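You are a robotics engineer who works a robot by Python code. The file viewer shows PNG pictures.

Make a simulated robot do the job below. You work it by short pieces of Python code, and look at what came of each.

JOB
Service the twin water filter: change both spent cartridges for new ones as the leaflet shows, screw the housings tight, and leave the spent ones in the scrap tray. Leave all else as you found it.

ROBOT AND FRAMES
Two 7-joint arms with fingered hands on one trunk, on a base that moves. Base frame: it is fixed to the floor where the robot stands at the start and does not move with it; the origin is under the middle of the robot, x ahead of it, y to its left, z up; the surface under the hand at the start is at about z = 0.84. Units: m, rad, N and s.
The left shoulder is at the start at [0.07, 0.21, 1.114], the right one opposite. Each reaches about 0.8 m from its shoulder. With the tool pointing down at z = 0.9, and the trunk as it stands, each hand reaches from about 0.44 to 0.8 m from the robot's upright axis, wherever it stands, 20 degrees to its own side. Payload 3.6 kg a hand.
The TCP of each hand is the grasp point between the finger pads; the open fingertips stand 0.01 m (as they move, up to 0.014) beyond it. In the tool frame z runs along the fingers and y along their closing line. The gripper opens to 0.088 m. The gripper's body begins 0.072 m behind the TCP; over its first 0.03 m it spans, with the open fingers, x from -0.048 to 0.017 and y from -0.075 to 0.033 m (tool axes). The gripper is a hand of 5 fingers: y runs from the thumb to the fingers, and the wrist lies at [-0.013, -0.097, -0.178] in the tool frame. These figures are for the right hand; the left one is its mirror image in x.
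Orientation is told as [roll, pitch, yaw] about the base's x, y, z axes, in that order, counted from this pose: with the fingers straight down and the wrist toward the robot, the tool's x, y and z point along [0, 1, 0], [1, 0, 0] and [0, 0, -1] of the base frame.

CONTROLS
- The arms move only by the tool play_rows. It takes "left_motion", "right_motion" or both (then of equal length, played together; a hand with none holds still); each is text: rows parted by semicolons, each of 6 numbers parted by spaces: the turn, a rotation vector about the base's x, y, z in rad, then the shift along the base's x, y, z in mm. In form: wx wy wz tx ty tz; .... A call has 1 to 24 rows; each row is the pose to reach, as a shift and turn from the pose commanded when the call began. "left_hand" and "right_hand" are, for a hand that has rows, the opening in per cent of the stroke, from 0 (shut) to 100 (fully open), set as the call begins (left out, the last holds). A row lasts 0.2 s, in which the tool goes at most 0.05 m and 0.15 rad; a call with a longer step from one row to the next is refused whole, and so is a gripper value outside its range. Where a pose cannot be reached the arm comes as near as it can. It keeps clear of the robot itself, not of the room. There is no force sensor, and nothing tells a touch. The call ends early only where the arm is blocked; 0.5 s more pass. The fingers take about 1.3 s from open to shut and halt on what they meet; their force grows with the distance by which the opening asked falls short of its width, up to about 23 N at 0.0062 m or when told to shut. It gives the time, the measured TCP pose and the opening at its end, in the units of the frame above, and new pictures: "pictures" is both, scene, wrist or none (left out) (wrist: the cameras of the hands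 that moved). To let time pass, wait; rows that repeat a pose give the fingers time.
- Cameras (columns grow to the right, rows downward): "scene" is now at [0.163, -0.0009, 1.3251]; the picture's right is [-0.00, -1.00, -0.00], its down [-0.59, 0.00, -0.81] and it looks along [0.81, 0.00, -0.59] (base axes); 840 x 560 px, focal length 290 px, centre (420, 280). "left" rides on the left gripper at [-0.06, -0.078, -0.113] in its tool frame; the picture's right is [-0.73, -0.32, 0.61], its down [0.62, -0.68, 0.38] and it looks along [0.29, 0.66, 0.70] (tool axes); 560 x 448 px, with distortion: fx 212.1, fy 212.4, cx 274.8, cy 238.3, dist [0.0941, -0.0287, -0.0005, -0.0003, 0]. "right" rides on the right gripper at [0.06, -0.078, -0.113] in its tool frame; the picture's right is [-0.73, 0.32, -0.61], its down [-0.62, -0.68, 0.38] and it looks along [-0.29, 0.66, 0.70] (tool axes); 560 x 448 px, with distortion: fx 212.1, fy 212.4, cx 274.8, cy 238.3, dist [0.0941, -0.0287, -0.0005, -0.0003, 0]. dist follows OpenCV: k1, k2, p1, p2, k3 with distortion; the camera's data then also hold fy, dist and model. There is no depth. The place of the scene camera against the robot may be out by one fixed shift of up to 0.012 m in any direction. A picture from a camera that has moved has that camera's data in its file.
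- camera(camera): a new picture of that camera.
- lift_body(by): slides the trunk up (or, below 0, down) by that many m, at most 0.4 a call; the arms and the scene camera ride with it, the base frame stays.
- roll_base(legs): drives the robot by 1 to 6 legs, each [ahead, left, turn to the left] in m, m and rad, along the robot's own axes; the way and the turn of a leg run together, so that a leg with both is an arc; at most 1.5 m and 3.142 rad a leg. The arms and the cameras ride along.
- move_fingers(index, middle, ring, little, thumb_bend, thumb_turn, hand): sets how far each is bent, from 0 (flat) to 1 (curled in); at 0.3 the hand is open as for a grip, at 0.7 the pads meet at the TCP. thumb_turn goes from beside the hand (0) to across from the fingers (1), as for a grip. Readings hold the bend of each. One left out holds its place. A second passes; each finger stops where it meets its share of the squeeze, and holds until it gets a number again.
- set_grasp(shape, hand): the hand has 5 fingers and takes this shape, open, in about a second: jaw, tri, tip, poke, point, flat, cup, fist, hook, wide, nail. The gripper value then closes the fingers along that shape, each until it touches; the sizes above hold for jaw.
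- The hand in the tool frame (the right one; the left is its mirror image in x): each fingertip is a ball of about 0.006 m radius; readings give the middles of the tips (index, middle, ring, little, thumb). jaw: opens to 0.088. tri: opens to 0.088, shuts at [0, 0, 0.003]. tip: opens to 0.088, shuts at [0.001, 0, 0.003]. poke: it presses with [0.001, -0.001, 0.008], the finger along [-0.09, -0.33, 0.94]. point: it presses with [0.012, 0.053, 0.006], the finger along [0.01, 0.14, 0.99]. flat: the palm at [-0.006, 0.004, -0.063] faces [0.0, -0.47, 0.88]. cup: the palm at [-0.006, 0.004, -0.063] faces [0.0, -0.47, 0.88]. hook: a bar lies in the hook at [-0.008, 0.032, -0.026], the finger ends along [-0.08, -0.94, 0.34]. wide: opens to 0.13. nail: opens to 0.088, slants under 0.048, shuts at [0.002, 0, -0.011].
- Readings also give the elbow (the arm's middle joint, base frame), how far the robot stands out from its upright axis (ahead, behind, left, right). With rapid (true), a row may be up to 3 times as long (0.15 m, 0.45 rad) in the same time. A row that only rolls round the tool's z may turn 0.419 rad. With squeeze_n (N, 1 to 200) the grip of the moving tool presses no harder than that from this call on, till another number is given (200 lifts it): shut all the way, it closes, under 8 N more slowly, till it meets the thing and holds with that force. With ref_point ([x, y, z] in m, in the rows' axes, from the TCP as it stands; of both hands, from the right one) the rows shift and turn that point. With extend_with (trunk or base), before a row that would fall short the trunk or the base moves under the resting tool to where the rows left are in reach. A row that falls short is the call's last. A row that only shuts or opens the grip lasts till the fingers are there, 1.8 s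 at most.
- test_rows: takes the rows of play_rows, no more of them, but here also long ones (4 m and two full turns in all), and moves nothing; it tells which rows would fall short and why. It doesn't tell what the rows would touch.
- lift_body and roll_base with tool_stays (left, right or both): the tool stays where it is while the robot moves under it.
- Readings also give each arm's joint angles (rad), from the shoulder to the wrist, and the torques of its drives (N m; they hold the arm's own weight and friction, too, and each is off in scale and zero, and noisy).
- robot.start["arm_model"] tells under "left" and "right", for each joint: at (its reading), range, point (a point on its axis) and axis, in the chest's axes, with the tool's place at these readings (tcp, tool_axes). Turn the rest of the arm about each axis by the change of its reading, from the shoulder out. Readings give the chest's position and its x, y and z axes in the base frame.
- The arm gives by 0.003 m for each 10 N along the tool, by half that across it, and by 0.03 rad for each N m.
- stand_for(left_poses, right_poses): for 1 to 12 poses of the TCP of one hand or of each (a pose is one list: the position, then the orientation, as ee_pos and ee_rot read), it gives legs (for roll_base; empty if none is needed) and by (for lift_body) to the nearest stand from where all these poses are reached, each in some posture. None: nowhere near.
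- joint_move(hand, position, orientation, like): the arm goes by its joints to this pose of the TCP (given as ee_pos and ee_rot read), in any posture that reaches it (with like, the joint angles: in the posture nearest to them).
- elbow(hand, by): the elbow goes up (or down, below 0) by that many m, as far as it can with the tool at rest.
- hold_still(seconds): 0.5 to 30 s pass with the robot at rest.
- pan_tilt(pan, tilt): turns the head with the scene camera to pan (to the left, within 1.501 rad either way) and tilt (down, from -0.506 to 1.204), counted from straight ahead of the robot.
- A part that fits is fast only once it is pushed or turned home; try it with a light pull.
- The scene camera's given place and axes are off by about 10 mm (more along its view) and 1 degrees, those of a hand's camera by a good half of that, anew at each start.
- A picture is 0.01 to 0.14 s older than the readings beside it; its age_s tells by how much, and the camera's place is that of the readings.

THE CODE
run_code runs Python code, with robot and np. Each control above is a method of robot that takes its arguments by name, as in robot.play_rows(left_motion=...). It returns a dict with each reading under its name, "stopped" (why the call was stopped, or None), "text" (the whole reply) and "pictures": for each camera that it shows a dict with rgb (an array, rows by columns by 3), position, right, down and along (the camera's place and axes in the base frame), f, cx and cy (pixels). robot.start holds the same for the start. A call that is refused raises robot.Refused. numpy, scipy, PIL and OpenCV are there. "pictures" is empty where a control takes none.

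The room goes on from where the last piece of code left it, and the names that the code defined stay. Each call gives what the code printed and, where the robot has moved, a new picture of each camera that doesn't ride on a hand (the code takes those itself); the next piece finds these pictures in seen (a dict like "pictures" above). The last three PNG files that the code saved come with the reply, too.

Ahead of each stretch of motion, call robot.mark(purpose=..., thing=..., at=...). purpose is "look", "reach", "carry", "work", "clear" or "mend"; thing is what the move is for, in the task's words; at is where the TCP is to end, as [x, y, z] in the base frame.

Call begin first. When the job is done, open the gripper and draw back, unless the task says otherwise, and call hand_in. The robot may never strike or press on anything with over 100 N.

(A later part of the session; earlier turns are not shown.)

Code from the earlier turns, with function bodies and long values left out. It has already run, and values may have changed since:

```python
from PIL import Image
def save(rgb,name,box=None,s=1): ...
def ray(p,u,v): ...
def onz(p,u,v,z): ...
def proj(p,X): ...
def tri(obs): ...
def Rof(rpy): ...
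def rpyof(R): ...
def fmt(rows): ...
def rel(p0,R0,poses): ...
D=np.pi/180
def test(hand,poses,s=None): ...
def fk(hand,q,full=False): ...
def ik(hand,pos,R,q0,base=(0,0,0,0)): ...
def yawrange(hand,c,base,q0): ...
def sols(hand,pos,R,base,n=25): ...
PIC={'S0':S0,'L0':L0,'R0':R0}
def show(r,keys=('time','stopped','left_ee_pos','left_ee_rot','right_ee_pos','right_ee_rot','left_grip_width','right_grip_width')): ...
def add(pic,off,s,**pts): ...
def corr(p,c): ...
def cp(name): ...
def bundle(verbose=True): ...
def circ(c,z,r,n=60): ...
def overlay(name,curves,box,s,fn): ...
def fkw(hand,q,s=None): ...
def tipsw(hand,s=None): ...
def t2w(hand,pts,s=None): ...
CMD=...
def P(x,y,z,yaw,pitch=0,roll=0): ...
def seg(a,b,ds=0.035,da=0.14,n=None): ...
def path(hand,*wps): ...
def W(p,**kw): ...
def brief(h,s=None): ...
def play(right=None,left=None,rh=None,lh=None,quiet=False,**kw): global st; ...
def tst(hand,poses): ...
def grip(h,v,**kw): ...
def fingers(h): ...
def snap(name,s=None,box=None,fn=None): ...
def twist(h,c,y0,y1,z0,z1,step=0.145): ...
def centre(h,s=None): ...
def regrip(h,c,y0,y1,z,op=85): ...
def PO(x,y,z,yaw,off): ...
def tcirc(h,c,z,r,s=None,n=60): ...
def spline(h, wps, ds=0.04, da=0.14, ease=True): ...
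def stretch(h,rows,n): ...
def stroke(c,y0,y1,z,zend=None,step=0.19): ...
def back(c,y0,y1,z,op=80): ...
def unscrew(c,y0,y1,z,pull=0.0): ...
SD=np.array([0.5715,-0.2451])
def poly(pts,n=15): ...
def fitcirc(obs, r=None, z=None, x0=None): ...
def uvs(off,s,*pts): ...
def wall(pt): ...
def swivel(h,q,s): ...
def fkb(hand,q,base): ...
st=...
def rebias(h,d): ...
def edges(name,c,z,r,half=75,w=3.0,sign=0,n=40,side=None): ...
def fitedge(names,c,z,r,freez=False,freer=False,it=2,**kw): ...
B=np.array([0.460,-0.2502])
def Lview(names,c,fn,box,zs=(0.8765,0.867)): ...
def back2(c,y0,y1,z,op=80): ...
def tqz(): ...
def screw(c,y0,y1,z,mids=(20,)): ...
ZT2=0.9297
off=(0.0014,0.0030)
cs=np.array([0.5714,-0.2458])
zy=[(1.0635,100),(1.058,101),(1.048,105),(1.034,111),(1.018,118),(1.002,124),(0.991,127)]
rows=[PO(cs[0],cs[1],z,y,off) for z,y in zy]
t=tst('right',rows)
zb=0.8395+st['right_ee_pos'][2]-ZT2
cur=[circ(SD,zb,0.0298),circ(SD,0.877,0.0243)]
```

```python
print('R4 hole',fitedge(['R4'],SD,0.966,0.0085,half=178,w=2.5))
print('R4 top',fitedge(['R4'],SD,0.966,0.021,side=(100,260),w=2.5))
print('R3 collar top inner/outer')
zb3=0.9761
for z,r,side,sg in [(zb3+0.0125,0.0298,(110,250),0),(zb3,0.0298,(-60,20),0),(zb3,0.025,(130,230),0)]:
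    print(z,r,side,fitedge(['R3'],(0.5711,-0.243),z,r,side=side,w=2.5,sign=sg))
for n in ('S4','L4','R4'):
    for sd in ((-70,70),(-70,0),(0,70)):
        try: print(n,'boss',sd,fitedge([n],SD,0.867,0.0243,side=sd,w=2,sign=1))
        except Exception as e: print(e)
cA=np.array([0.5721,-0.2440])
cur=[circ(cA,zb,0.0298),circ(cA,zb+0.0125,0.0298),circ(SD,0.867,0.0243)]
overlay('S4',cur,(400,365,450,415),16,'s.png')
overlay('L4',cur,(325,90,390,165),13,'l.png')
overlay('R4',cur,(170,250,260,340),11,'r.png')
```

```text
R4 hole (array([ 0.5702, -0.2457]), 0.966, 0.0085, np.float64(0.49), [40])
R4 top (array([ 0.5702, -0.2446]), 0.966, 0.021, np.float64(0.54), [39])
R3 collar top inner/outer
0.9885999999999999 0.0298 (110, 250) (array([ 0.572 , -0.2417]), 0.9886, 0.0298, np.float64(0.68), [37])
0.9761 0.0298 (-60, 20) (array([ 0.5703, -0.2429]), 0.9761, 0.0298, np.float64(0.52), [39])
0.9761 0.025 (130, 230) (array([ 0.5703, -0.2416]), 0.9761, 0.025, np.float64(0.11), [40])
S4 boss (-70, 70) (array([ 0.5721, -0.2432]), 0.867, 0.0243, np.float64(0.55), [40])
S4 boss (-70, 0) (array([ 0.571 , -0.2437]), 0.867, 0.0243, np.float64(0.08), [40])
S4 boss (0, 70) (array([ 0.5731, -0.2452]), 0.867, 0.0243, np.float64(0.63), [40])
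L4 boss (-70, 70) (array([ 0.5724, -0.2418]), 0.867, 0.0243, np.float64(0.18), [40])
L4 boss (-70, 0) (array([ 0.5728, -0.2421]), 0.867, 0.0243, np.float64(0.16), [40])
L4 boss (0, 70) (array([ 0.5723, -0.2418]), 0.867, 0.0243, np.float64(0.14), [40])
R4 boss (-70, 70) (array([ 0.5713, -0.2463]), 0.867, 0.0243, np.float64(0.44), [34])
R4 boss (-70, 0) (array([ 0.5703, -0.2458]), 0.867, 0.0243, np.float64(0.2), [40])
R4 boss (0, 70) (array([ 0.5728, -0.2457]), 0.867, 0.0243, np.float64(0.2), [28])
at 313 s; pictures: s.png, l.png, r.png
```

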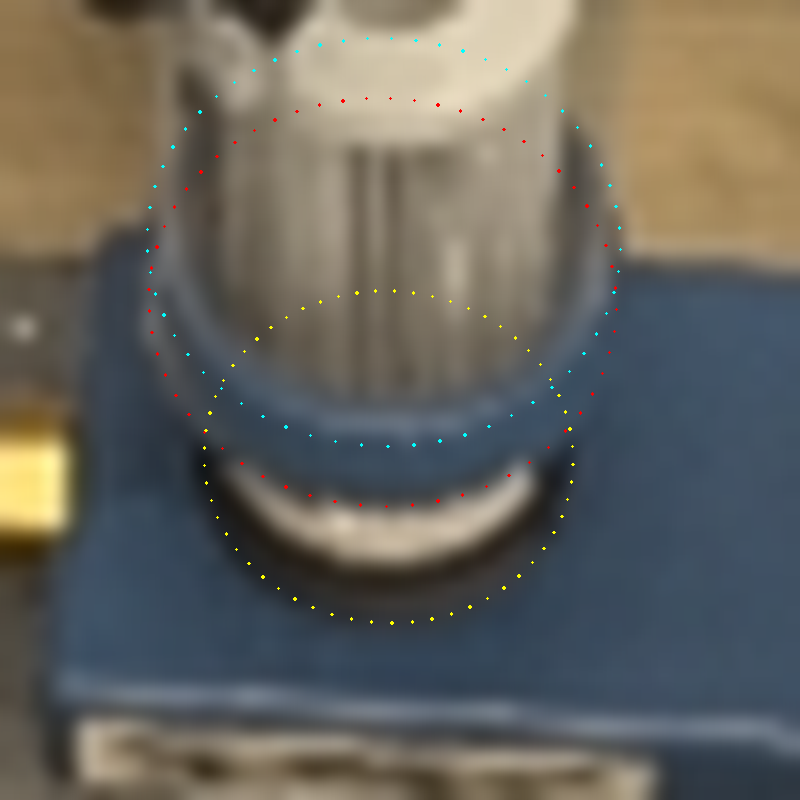

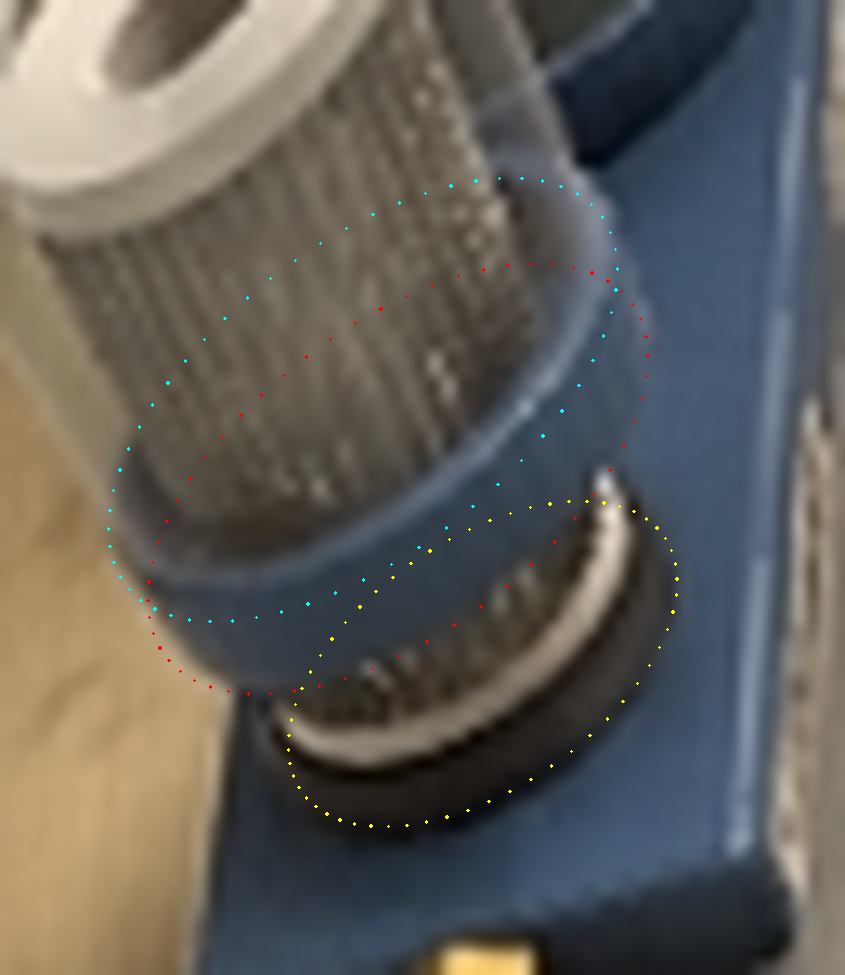

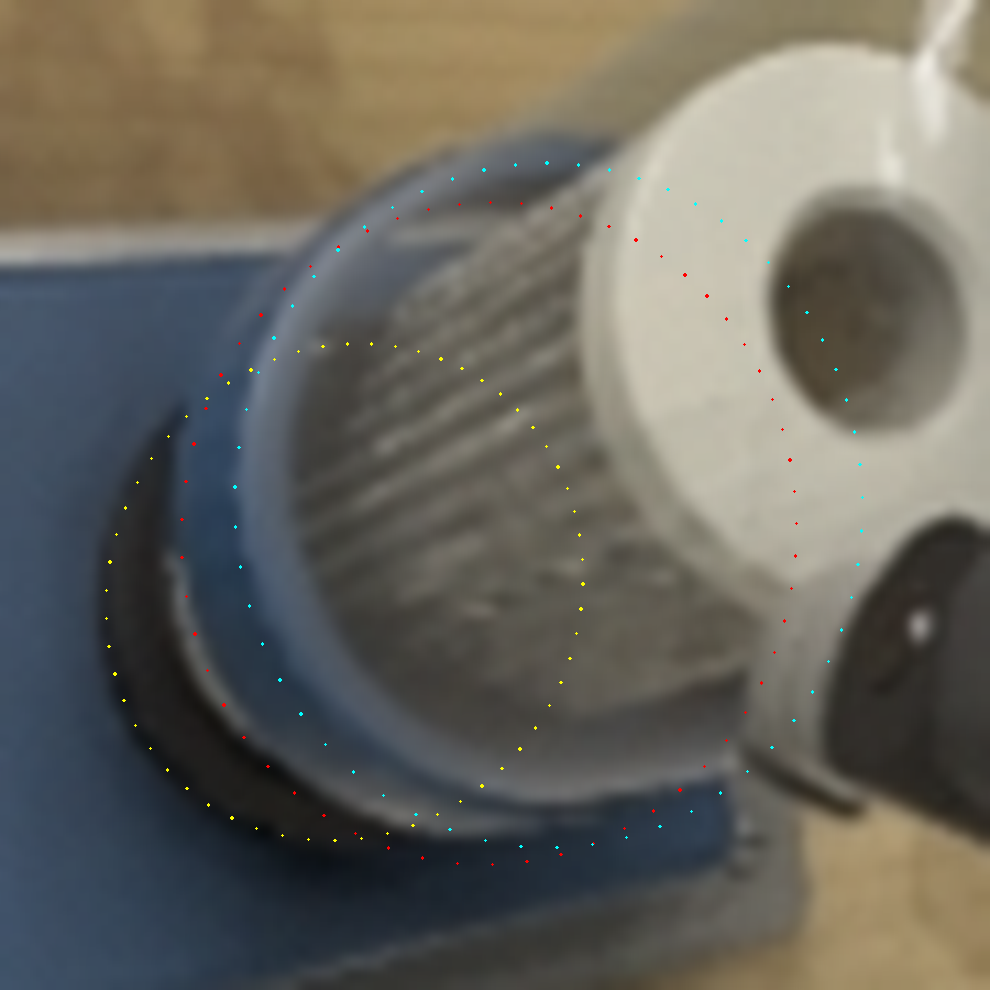

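```python
cs=np.array([0.5716,-0.2462])
rows=[PO(cs[0],cs[1],z,127,off) for z in (0.984,0.975,0.969,0.9655,0.9635)]
t=tst('right',rows);print(t)
if t.startswith('every'):
    ok=play(right=rows);fingers('right')
snap('R5');snap('L5');snap('S5')
zb=0.8395+st['right_ee_pos'][2]-ZT2;print(zb)
cA=np.array([0.5721,-0.2445])
cur=[circ(cA,zb,0.0298),circ(cA,zb+0.014,0.0298),circ(SD,0.867,0.0243)]
overlay('S5',cur,(400,365,450,415),16,'s.png')
overlay('L5',cur,(325,90,390,165),13,'l.png')
overlay('R5',cur,(170,250,260,340),11,'r.png')
```

```text
every row is in reach
t 314.6 right stopped: None pos [0.5736, -0.2473, 0.9657] rot [2.00e-01 1.00e-01 1.27e+02] err mm [-0.9  0.5  2.2] rerr [-0.2  0.1 -0. ] w 0.0509
  tips [[0.008, 0.0385, 0.0053], [-0.0075, 0.032, 0.0034], [-0.0208, -0.0033, -0.0551], [-0.0308, -0.0037, -0.0589], [0.001, -0.0301, 0.0029]] bend [0.38, 0.46, 1.0, 1.0, 0.55, 0.99] 
  q [1.538, 0.271, -1.772, 1.1, 2.292, -1.398, -1.677] tq [15.66, 0.91, 3.88, -0.25, 0.06, 0.32, -0.03]
0.8755000000000002
at 315 s; pictures: scene, s.png, l.png, r.png
```

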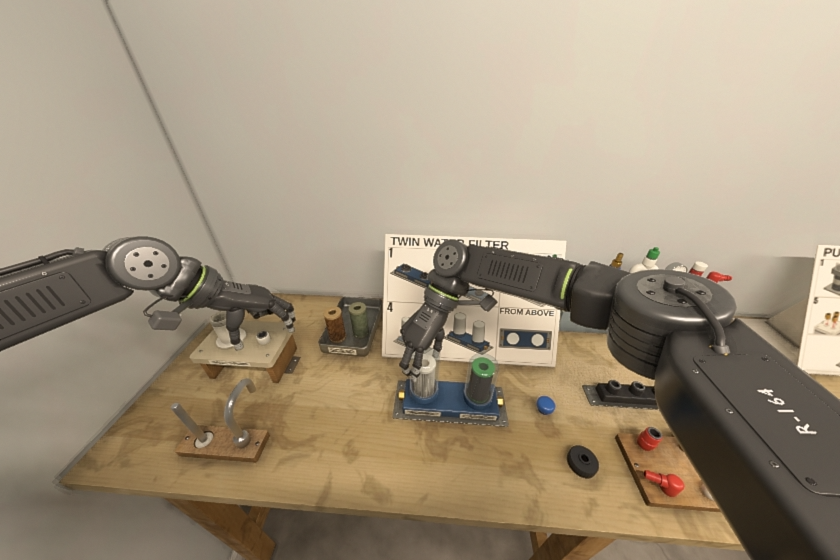

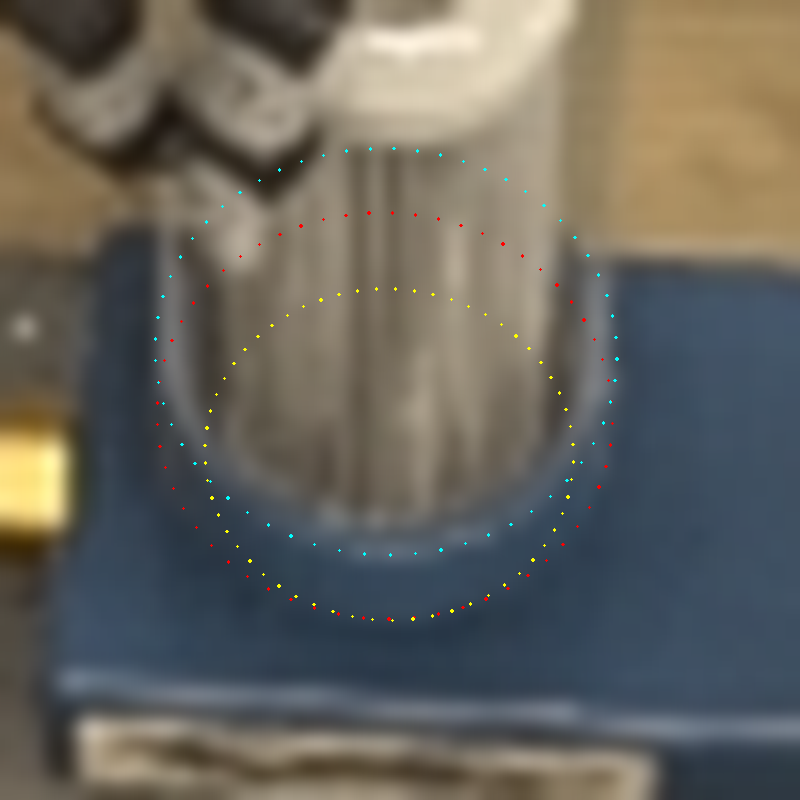

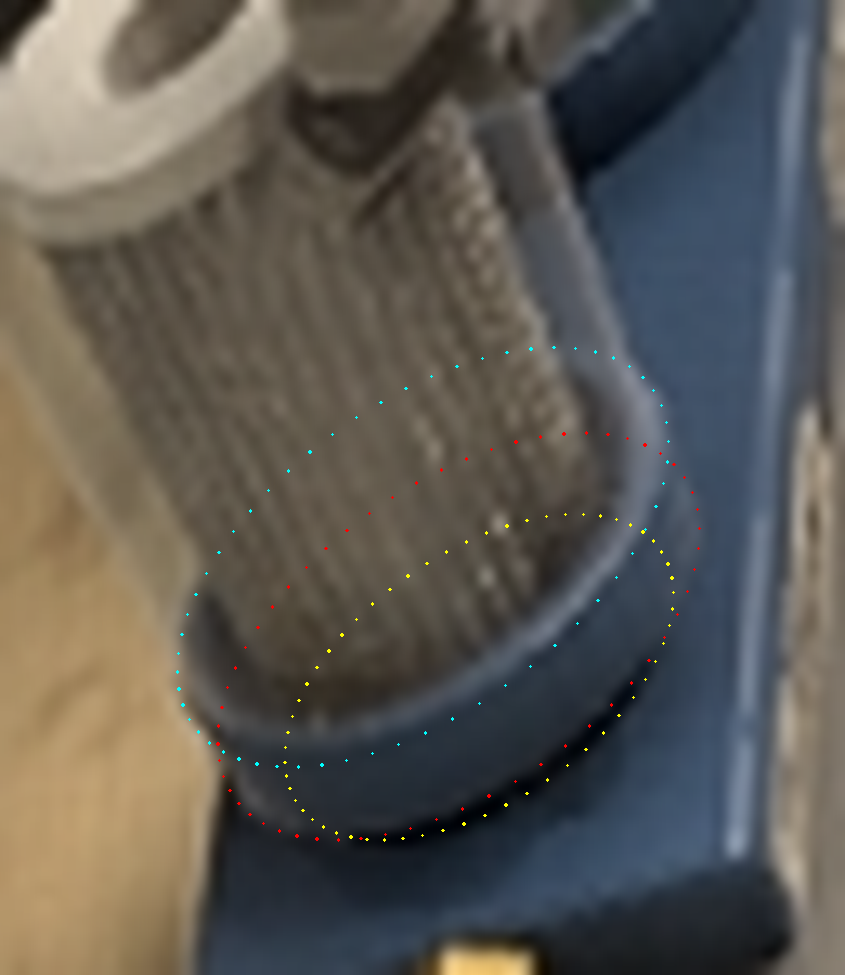

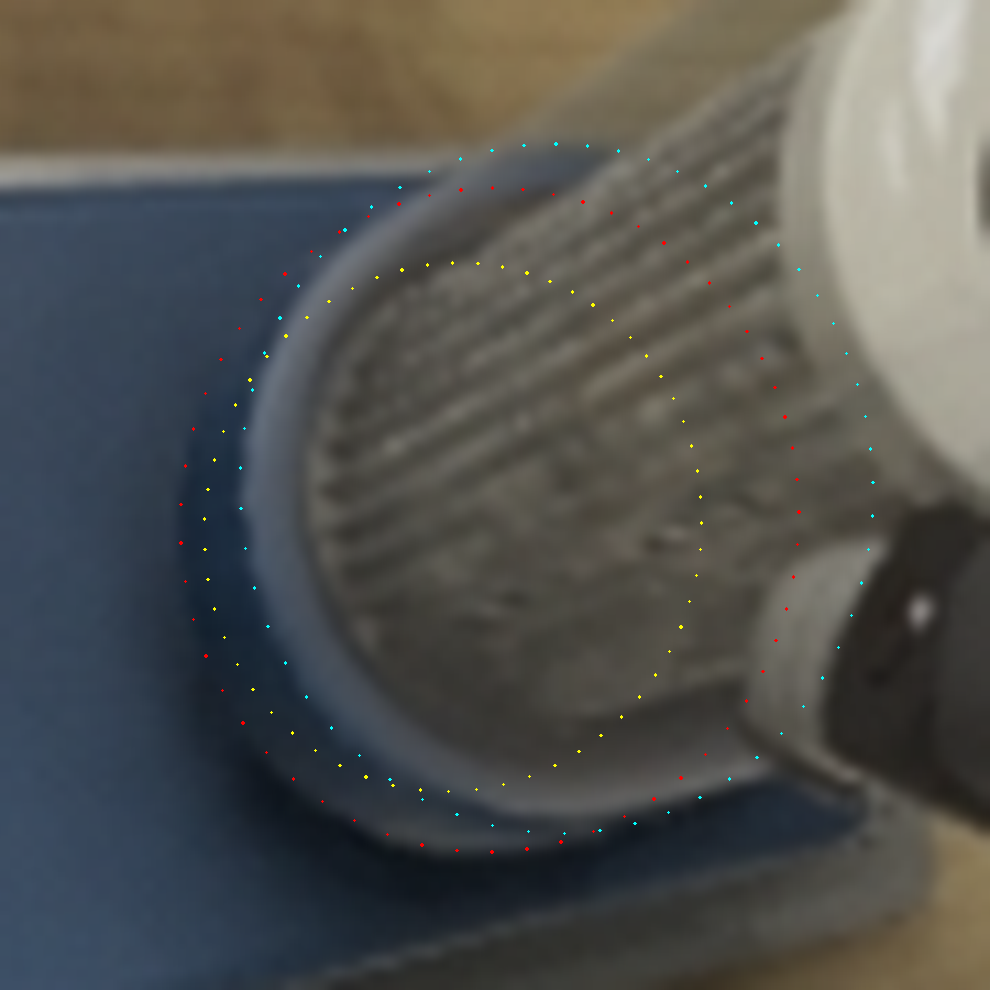

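```python
cc=np.array([0.572,-0.2453]);off=(0.0,0.0025)
def strokeO(c,y0,y1,z0,z1,off,step=0.19):
    sg=np.sign(y1-y0);a=y0+sg*6;b=y1-sg*6
    n=int(np.ceil(abs(b-a)*D/step));ys=[a+(b-a)*k/n for k in range(n+1)]+[y1]
    return [PO(c[0],c[1],z0+(z1-z0)*(y-y0)/(y1-y0),y,off) for y in ys]
robot.mark(purpose='work',thing='sediment housing',at=[0.572,-0.2453,0.957])
rows=strokeO(cc,127,25,0.9632,0.9623,off)
t=tst('right',rows);print(t)
if t.startswith('every'):
    ok=play(right=rows);tqz();fingers('right')
    e=np.array(st['right_ee_pos'])-CMD['right'][0]
    if ok and abs(st['right_joint torques'][6])<0.2 and np.linalg.norm(e[:2])<0.003:
        rows=strokeO(cc,25,-85,0.9623,0.9614,off)
        t=tst('right',rows);print(t)
        if t.startswith('every'):
            ok=play(right=rows);tqz();fingers('right')
snap('R6');snap('L6');snap('S6')
Lview(['L5','L6'],cA,'l.png',(325,90,390,165),zs=(0.8755,0.867))
import os;os.remove('tmp.png')
save(PIC['R6']['rgb'],'r.png',(150,170,350,360),5)
```

```text
every row is in reach
t 317.4 right stopped: None pos [0.57, -0.2448, 0.9645] rot [ 0.   0.1 25. ] err mm [0.3 1.6 2.2] rerr [-0.   0.1 -0. ] w 0.0509
  j7 0.0 tq [11.04, -0.81, 3.59, 1.12, 0.17, -0.04, 0.0] tip x [0.0056, -0.0092, 0.001]
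  tips [[0.0056, 0.0387, 0.0055], [-0.0092, 0.032, 0.0031], [-0.0208, -0.0033, -0.0551], [-0.0308, -0.0037, -0.0589], [0.001, -0.0301, 0.0029]] bend [0.38, 0.46, 1.0, 1.0, 0.55, 0.99] 
  q [1.894, 0.44, -2.197, 1.916, 0.976, -0.661, 1.257] tq [11.04, -0.81, 3.59, 1.12, 0.17, -0.04, 0.0]
every row is in reach
t 320.3 right stopped: None pos [0.5731, -0.2421, 0.9624] rot [  0.3   0.3 -84.8] err mm [1.3 0.7 1. ] rerr [ 0.3 -0.3  0.2] w 0.0513
  j7 0.01 tq [10.98, 0.16, 2.66, -0.94, 0.51, 0.0, 0.01] tip x [0.0075, -0.0069, -0.0001]
  tips [[0.0075, 0.0389, 0.005], [-0.0069, 0.0332, 0.0039], [-0.0208, -0.0033, -0.0551], [-0.0308, -0.0037, -0.0589], [-0.0001, -0.0289, 0.0027]] bend [0.37, 0.46, 1.0, 1.0, 0.55, 1.0] 
  q [1.984, -0.204, -2.389, 1.386, 1.909, -1.408, 2.627] tq [10.98, 0.16, 2.66, -0.94, 0.51, 0.0, 0.01]
at 320 s; pictures: scene, l.png, r.png
```

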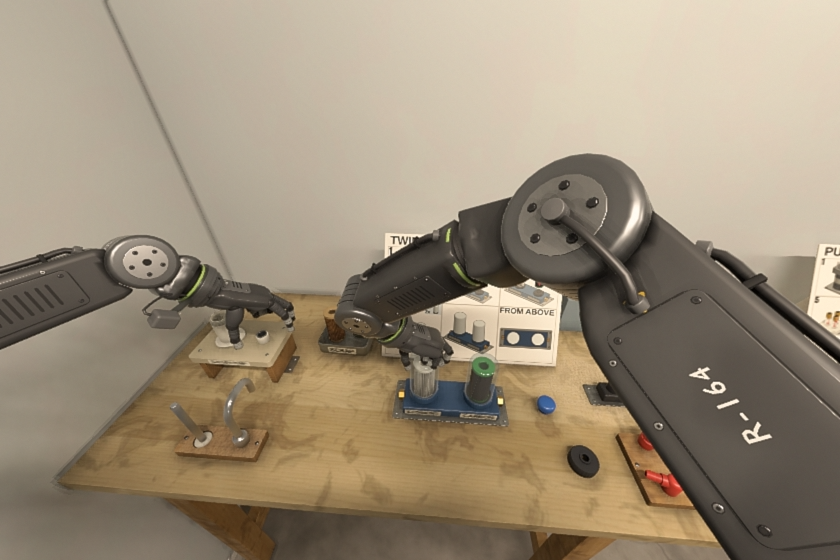

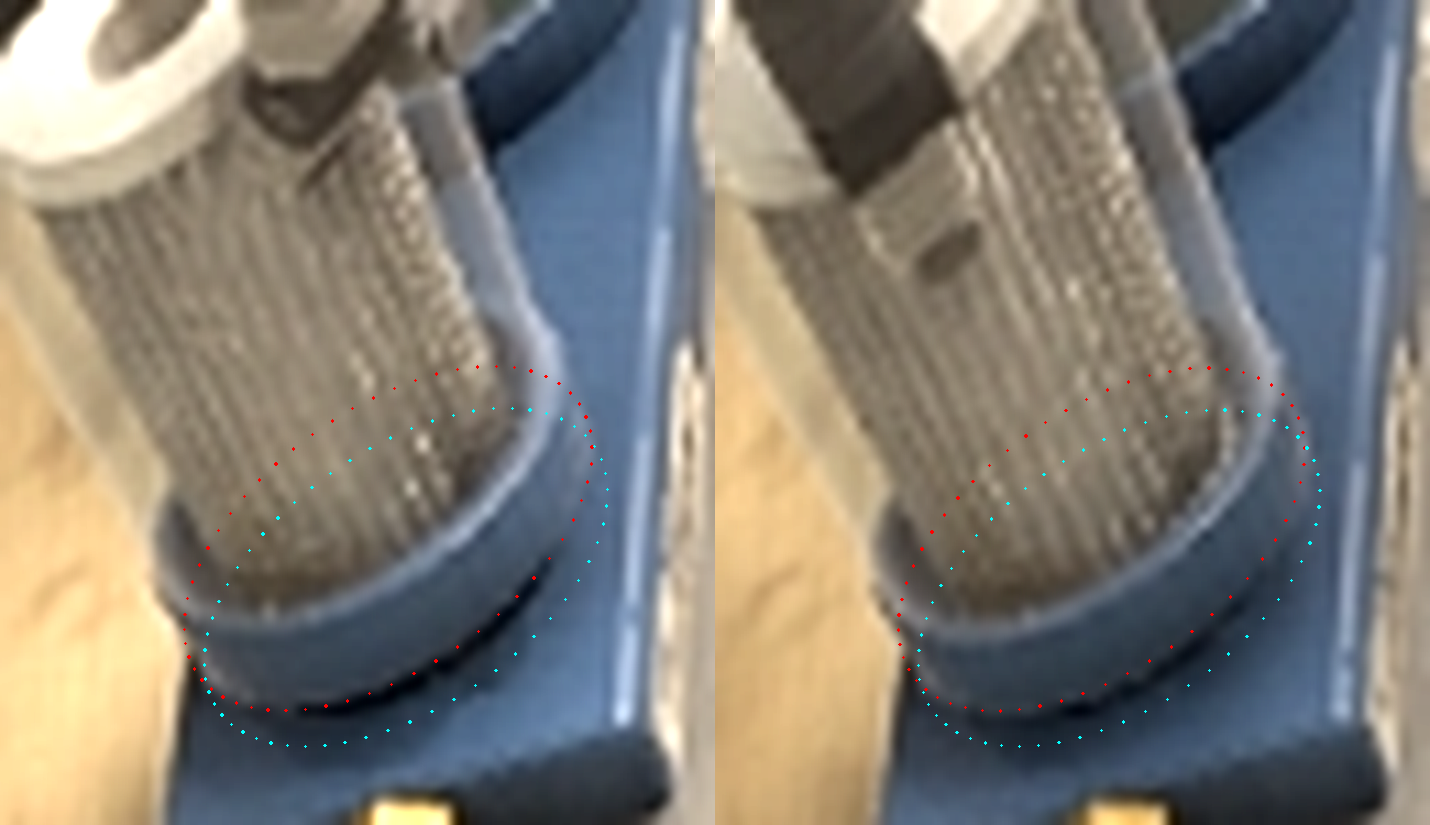

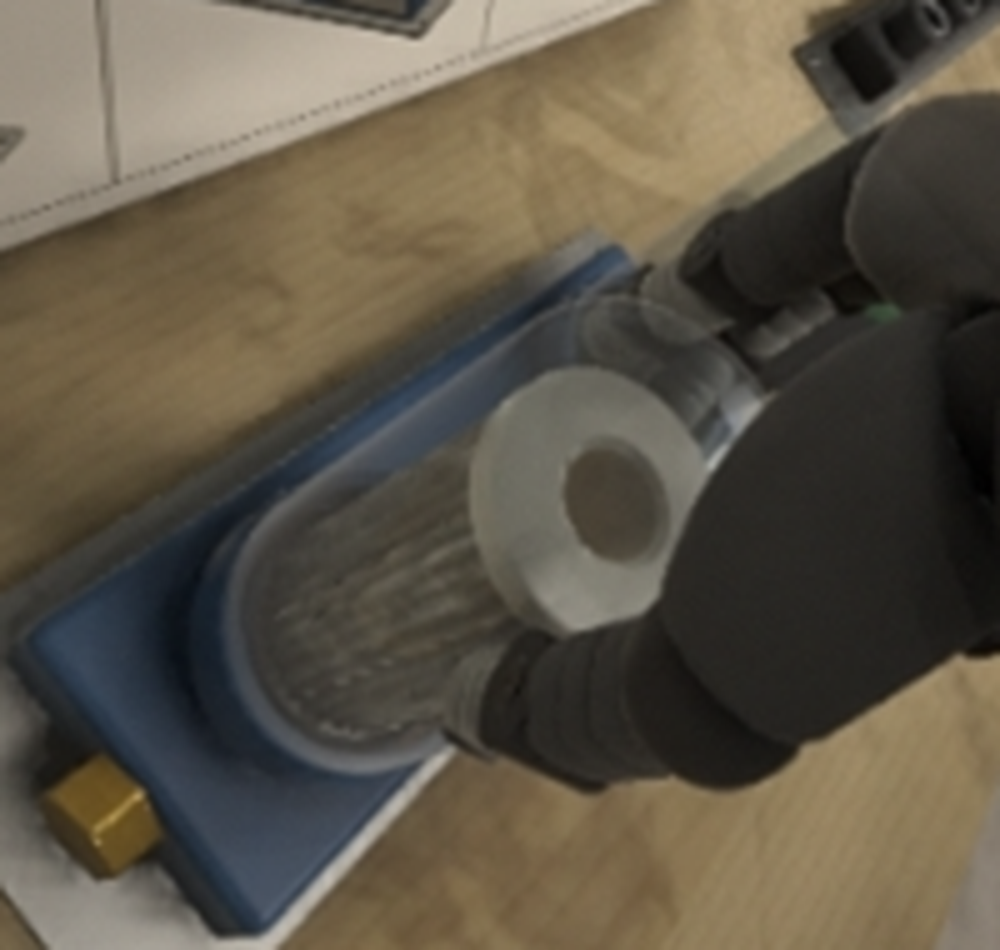

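```python
TOT=212;cc=np.array([0.572,-0.2453])
def nextstroke(mids=()):
    global TOT
    z=0.9655-0.003*TOT/360
    y=back2(cc,-85,130,z)
    if y is None: print('back failed');return False
    d=screw(cc,y,-85,z,mids=mids)
    if d is None: print('stopped in stroke');return False
    TOT+=d;print('TOT',TOT);return True
ok=nextstroke(mids=(20,))
snap('L7')
if ok:
    e=np.array(st['right_ee_pos'])-CMD['right'][0]
    if np.linalg.norm(e)<0.004: ok=nextstroke(mids=());snap('L8')
Lview([n for n in ['L6','L7','L8'] if n in PIC],cA,'l.png',(330,100,385,165),zs=(0.8755,0.867));os.remove('tmp.png')
```

```text
t 325.9 right stopped: None pos [0.5713, -0.2464, 0.9635] rot [ -0.2  -0.4 130. ] err mm [-0.7 -1.1 -0.2] rerr [0.4 0.1 0. ] w 0.0721
  grip centre tool [ 0.4 -0.8] r 31.4 world [ 0.572  -0.2472  0.96  ] tip z [0.0024 0.0033 0.002 ]
t 330.8 right stopped: None pos [0.5727, -0.2457, 0.9622] rot [ 0.1 -0.2 19.9] err mm [ 0.7 -0.4 -0.6] rerr [ 0.2 -0.2 -0.1] w 0.0431
  j7 0.02 tq [11.91, -0.88, 4.84, 1.91, 0.35, 0.19, 0.02] tip x [0.007, -0.0081, 0.0007]
t 333.5 right stopped: None pos [0.5713, -0.2457, 0.9631] rot [  0.   -0.1 -85.1] err mm [-0.7 -0.4  1.2] rerr [-0.1 -0.  -0.1] w 0.0433
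  j7 -0.1 tq [12.95, 0.98, 2.57, -1.56, 0.13, -0.6, -0.1] tip x [0.0075, -0.0081, 0.0007]
TOT 427
t 339.3 right stopped: None pos [0.5704, -0.2445, 0.9625] rot [-1.000e-01 -6.000e-01  1.299e+02] err mm [-1.6  0.8  0.6] rerr [ 0.6  0.3 -0.1] w 0.071
  grip centre tool [-3.3 -0.3] r 31.9 world [ 0.5745 -0.244   0.9604] tip z [0.0025 0.0022 0.0021]
right hand would fall short: row 17, 18, 19, 20 (row 17: joint 5, 6 at its end (1 is at the shoulder); short by 0.001 m and 2.81 rad; another posture of the arm reaches the last pose; with extend_with the robot looks for a place from which the rows are in reach)
stopped in stroke
at 341 s; pictures: scene, l.png
```

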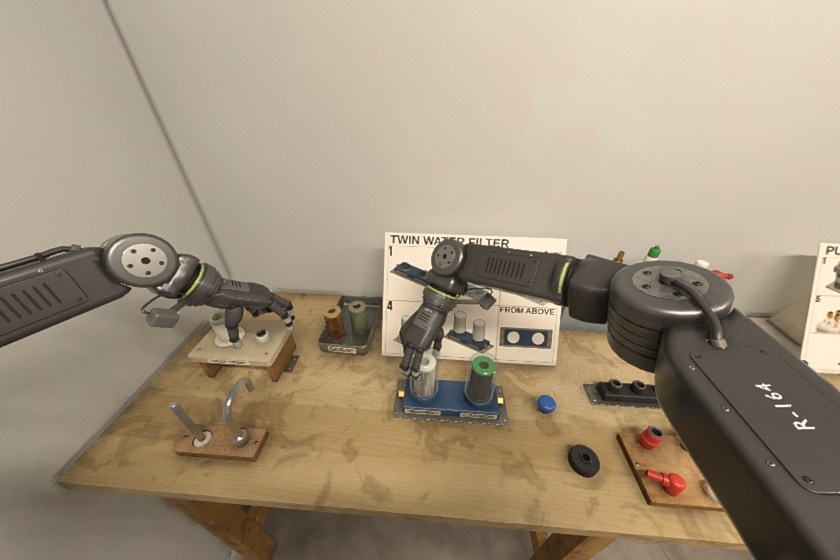

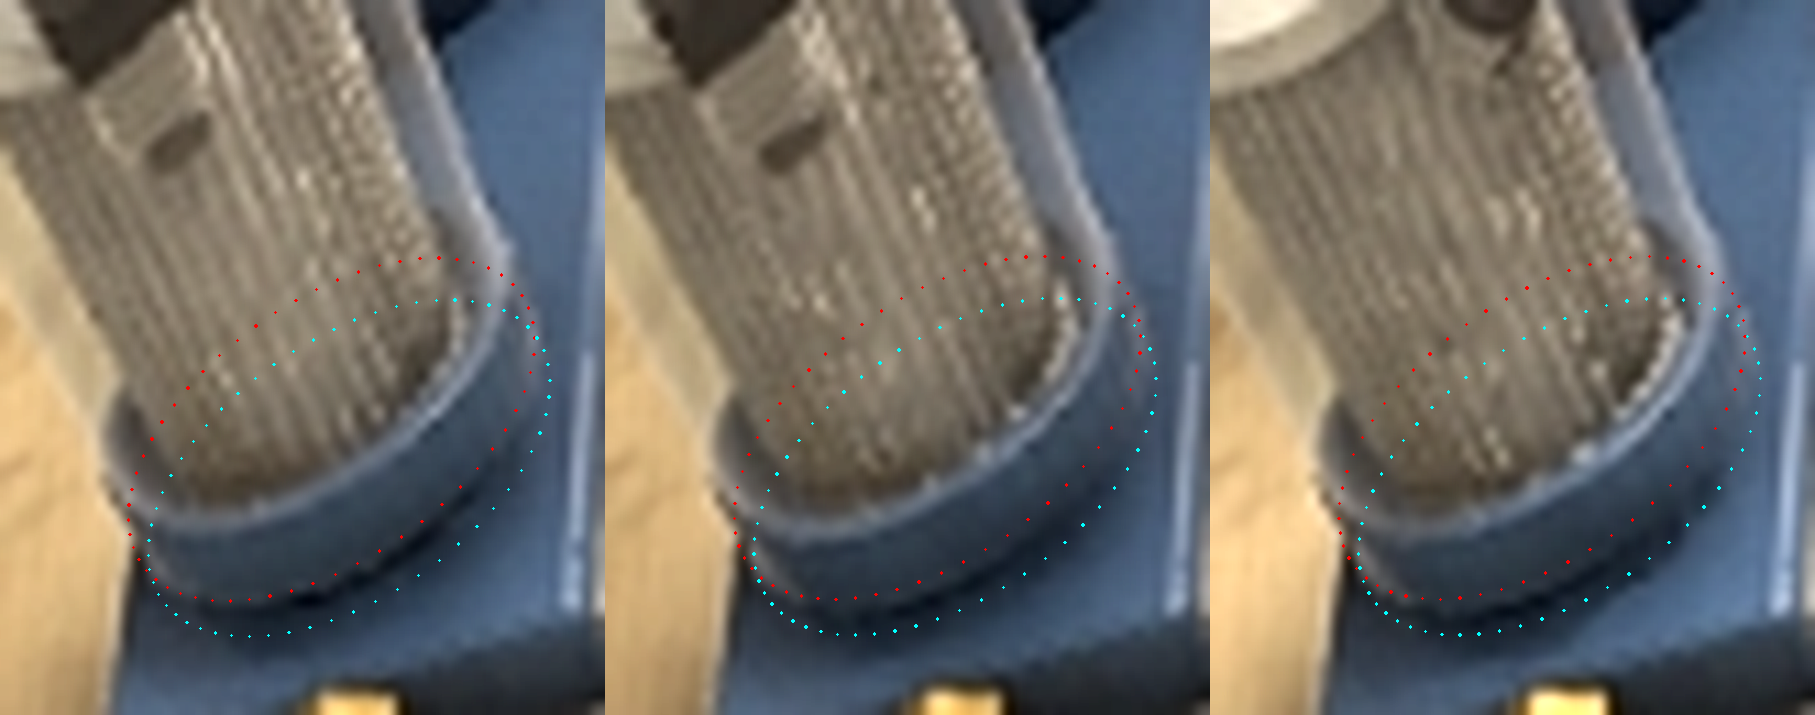

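```python
def screw2(c,y0,y1,z,mids=(20,)):
    ys=[y0]+[m for m in mids if y1<m<y0]+[y1]
    for a,b in zip(ys[:-1],ys[1:]):
        zz=z-0.003*(y0-(a+b)/2)/360-0.0005
        rows=stroke(c,a,b,zz,step=0.2);t=tst('right',rows)
        if not t.startswith('every'): print(t);return None
        ok=play(right=rows);tqz()
        if not ok or abs(st['right_joint torques'][6])>0.3: return None
    return y0-y1
d=screw2(cc,130,-85,0.9655-0.003*TOT/360)
snap('L8')
if d:
    TOT+=d;print(TOT)
    ok=nextstroke(mids=(20,));snap('L9')
Lview([n for n in ['L7','L8','L9'] if n in PIC],cA,'l.png',(330,100,385,165),zs=(0.8755,0.867));os.remove('tmp.png')
```

```text
t 343.6 right stopped: None pos [0.5724, -0.2447, 0.9609] rot [ 0.1 -0.1 20.1] err mm [ 0.4  0.6 -0.1] rerr [ 0.1 -0.1  0.1] w 0.043
  j7 -0.07 tq [13.02, -0.16, 4.26, 0.02, -0.07, -0.3, -0.07] tip x [0.0083, -0.0072, 0.0008]
t 346.3 right stopped: None pos [0.5726, -0.2452, 0.9603] rot [  0.   -0.1 -85.2] err mm [0.6 0.1 0.2] rerr [-0.1 -0.  -0.2] w 0.043
  j7 -0.05 tq [12.9, 0.97, 2.27, -1.51, 0.3, -0.74, -0.05] tip x [0.0083, -0.0079, 0.0024]
642
t 351.9 right stopped: None pos [0.5701, -0.2465, 0.9595] rot [ 1.000e-01 -3.000e-01  1.301e+02] err mm [-1.9 -1.2 -0.7] rerr [0.2 0.3 0.1] w 0.0691
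  grip centre tool [-1.2 -0.9] r 31.5 world [ 0.5727 -0.2441  0.9574] tip z [0.0029 0.0027 0.0025]
t 356.3 right stopped: None pos [0.5713, -0.2441, 0.96] rot [ 0.2 -0.3 20.1] err mm [-0.7  1.2  0.8] rerr [ 0.3 -0.2  0.1] w 0.0432
  j7 0.07 tq [12.22, -1.72, 4.95, 1.48, 0.14, 0.29, 0.07] tip x [0.0069, -0.0083, 0.0012]
t 359.0 right stopped: None pos [0.5725, -0.2454, 0.9565] rot [  0.1  -0.1 -85.4] err mm [ 0.5 -0.1 -1.8] rerr [-0.1 -0.1 -0.4] w 0.0427
  j7 -0.08 tq [12.34, 1.01, 2.53, -1.24, 0.46, -0.68, -0.08] tip x [0.0077, -0.0082, 0.0012]
TOT 857
at 359 s; pictures: scene, l.png
```

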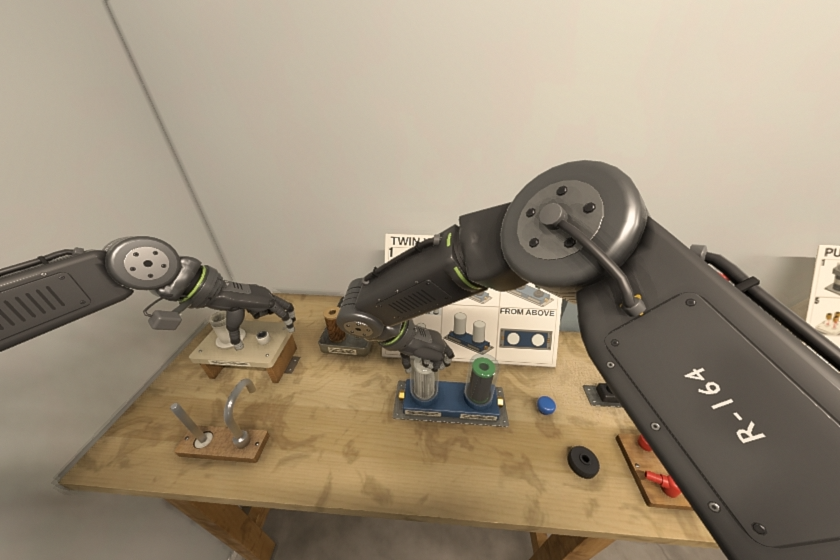

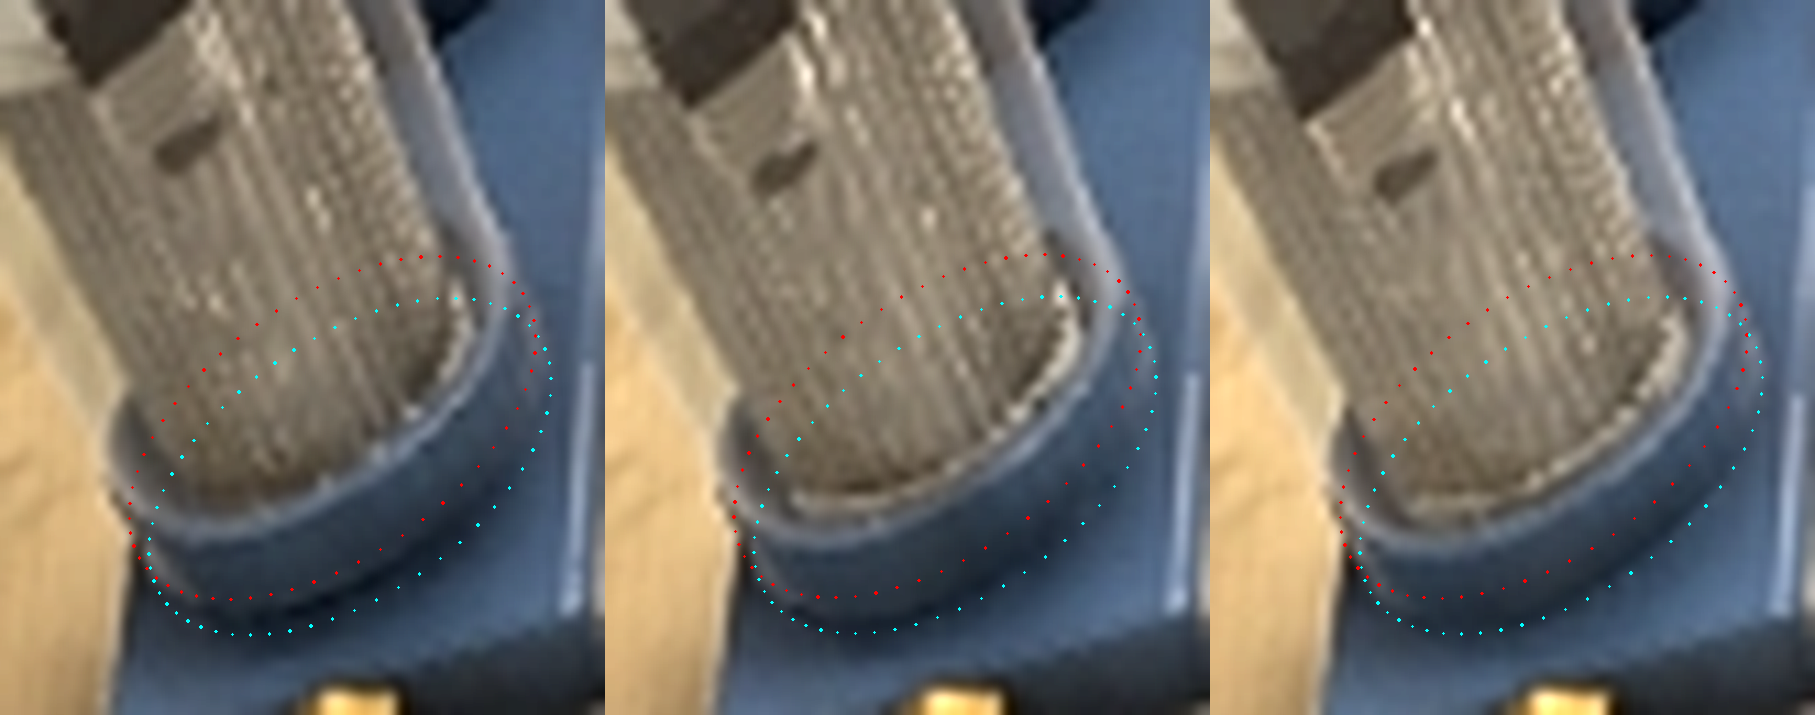

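```python
ok=nextstroke(mids=(20,-50));snap('L10');snap('S10');snap('R10')
fingers('right')
Lview(['L9','L10'],cA,'l.png',(330,100,385,165),zs=(0.8755,0.867));os.remove('tmp.png')
```

```text
t 364.7 right stopped: None pos [0.5712, -0.2459, 0.959] rot [  0.2  -0.2 130. ] err mm [-0.8 -0.6  0.6] rerr [0.1 0.3 0. ] w 0.072
  grip centre tool [ 0.8 -0.5] r 30.9 world [ 0.5715 -0.2463  0.9543] tip z [0.0038 0.0032 0.0035]
t 369.5 right stopped: None pos [0.5705, -0.2453, 0.9578] rot [ 0.2 -0.1 19.9] err mm [-1.5  0.   0.4] rerr [ 0.2 -0.  -0.1] w 0.0439
  j7 -0.03 tq [13.01, -0.27, 4.24, 0.28, 0.0, -0.33, -0.03] tip x [0.0065, -0.0079, 0.0015]
t 371.6 right stopped: None pos [0.5727, -0.2451, 0.9561] rot [  0.3  -0.4 -50.2] err mm [ 0.7  0.2 -0.6] rerr [-0.1 -0.5 -0.2] w 0.0426
  j7 -0.15 tq [12.38, 1.02, 2.1, 0.21, 0.69, -1.18, -0.15] tip x [0.0075, -0.0079, 0.0015]
t 373.1 right stopped: None pos [0.574, -0.2446, 0.9559] rot [  0.1  -0.4 -84.9] err mm [ 2.   0.7 -0.3] rerr [-0.4 -0.1  0.1] w 0.0426
  j7 -0.08 tq [11.94, 1.56, 1.38, 0.25, 1.06, -1.58, -0.08] tip x [0.0075, -0.007, -0.0035]
TOT 1072
  tips [[0.0075, 0.0299, 0.0033], [-0.007, 0.0312, 0.0036], [-0.0211, -0.0037, -0.0554], [-0.0316, -0.0048, -0.0596], [-0.0035, -0.0316, 0.0019]] bend [0.48, 0.47, 1.0, 1.0, 0.55, 1.0] 
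  q [1.965, -0.197, -2.386, 1.386, 1.887, -1.417, 2.639] tq [11.94, 1.56, 1.38, 0.25, 1.06, -1.58, -0.08]
at 373 s; pictures: scene, l.png
```

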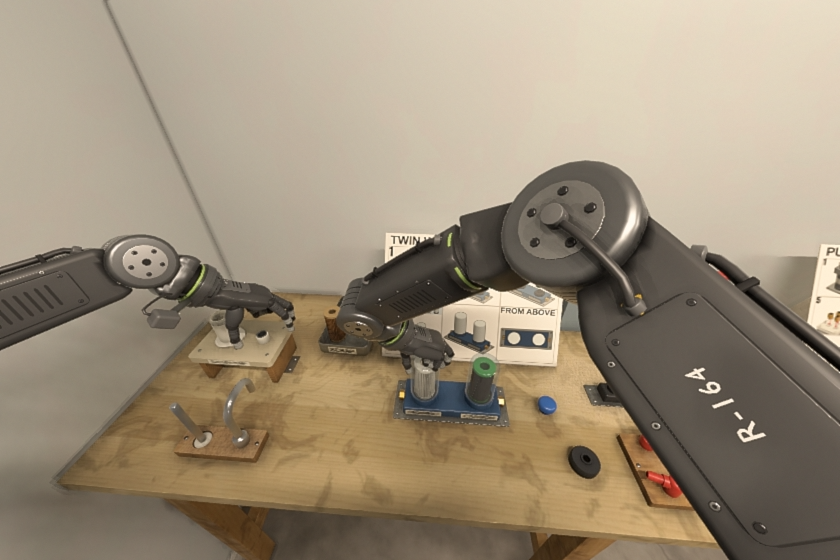

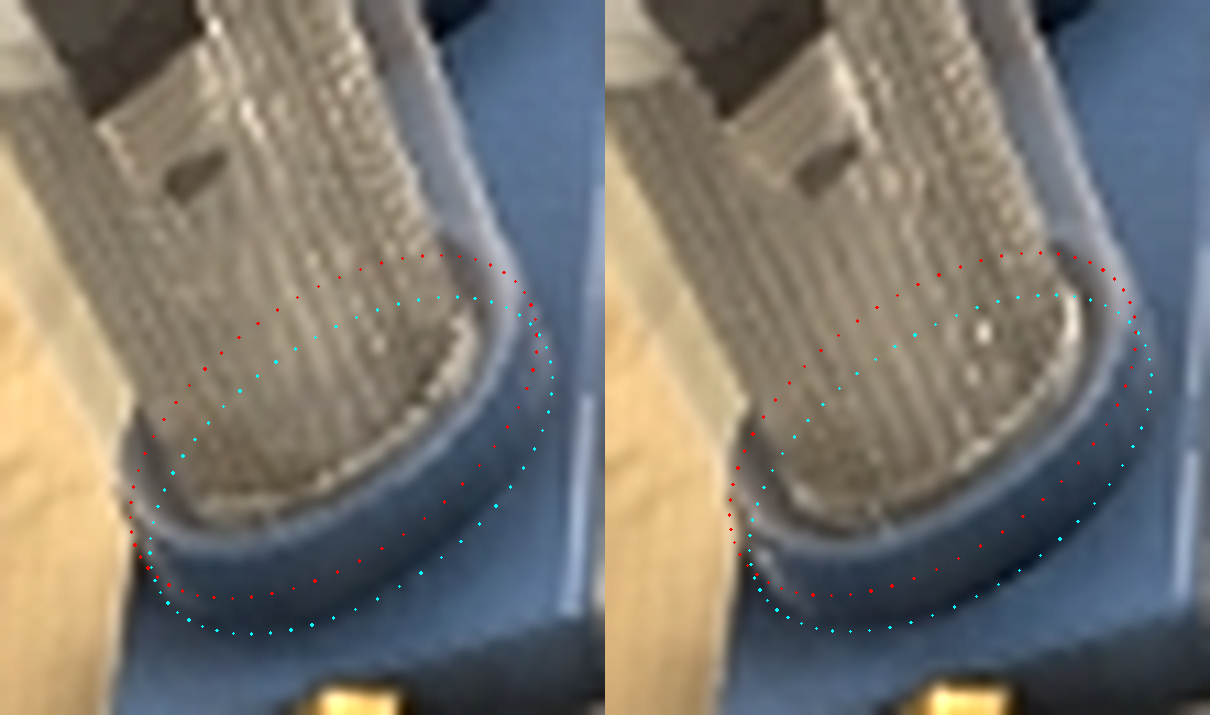

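```python
z=0.9568
play(right=[P(*cc,z,-85)],rh=80,quiet=True)
if st['right_grip_width']<0.052: play(right=[CMD['right']],quiet=True)
print(st['right_grip_width'])
rows=twist('right',cc,-85,40,z,z,step=0.3);t=tst('right',rows);print(t)
if t.startswith('every') and play(right=rows):
    grip('right',0);centre('right');fingers('right')
    play(right=twist('right',cc,40,20,z,z,step=0.09));tqz();fingers('right')
snap('L11');snap('R11')
save(PIC['R11']['rgb'],'r.png',(150,170,350,360),5)
```

```text
0.0695
every row is in reach
t 377.1 right stopped: None pos [0.5724, -0.2458, 0.9571] rot [ 0.   0.1 40. ] err mm [ 0.4 -0.5  0.3] rerr [-0.  0.  0.] w 0.0695
t 378.7 right stopped: None pos [0.572, -0.2462, 0.957] rot [ 0.2 -0.1 39.9] err mm [ 0.  -0.9  0.2] rerr [ 0.2  0.1 -0.1] w 0.045
  grip centre tool [-0.6  1.6] r 31.1 world [ 0.5736 -0.2456  0.954 ] tip z [0.0028 0.0036 0.0026]
  tips [[0.0067, 0.0319, 0.0028], [-0.0087, 0.0317, 0.0036], [-0.021, -0.0066, -0.0504], [-0.0297, -0.0066, -0.0554], [0.0003, -0.0295, 0.0026]] bend [0.46, 0.47, 0.98, 1.0, 0.56, 1.0] 
  q [1.859, 0.478, -2.197, 1.848, 1.185, -0.482, 0.791] tq [13.2, -1.83, 4.68, 0.15, 0.07, 0.41, -0.06]
t 380.1 right stopped: None pos [0.5706, -0.2454, 0.9582] rot [ 0.2  0.1 20.5] err mm [-1.4 -0.1  1.4] rerr [0.2 0.1 0.5] w 0.0429
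  j7 0.17 tq [12.53, -0.8, 4.02, 0.25, 0.03, -0.2, 0.17] tip x [0.0089, -0.0061, -0.0041]
  tips [[0.0089, 0.0315, 0.0042], [-0.0061, 0.0316, 0.0027], [-0.0208, -0.0038, -0.0554], [-0.031, -0.0044, -0.0597], [-0.0041, -0.0297, 0.002]] bend [0.47, 0.46, 1.0, 1.0, 0.58, 1.0] 
  q [1.778, 0.476, -2.08, 1.916, 0.916, -0.794, 1.281] tq [12.53, -0.8, 4.02, 0.25, 0.03, -0.2, 0.17]
at 380 s; pictures: scene, r.png
```

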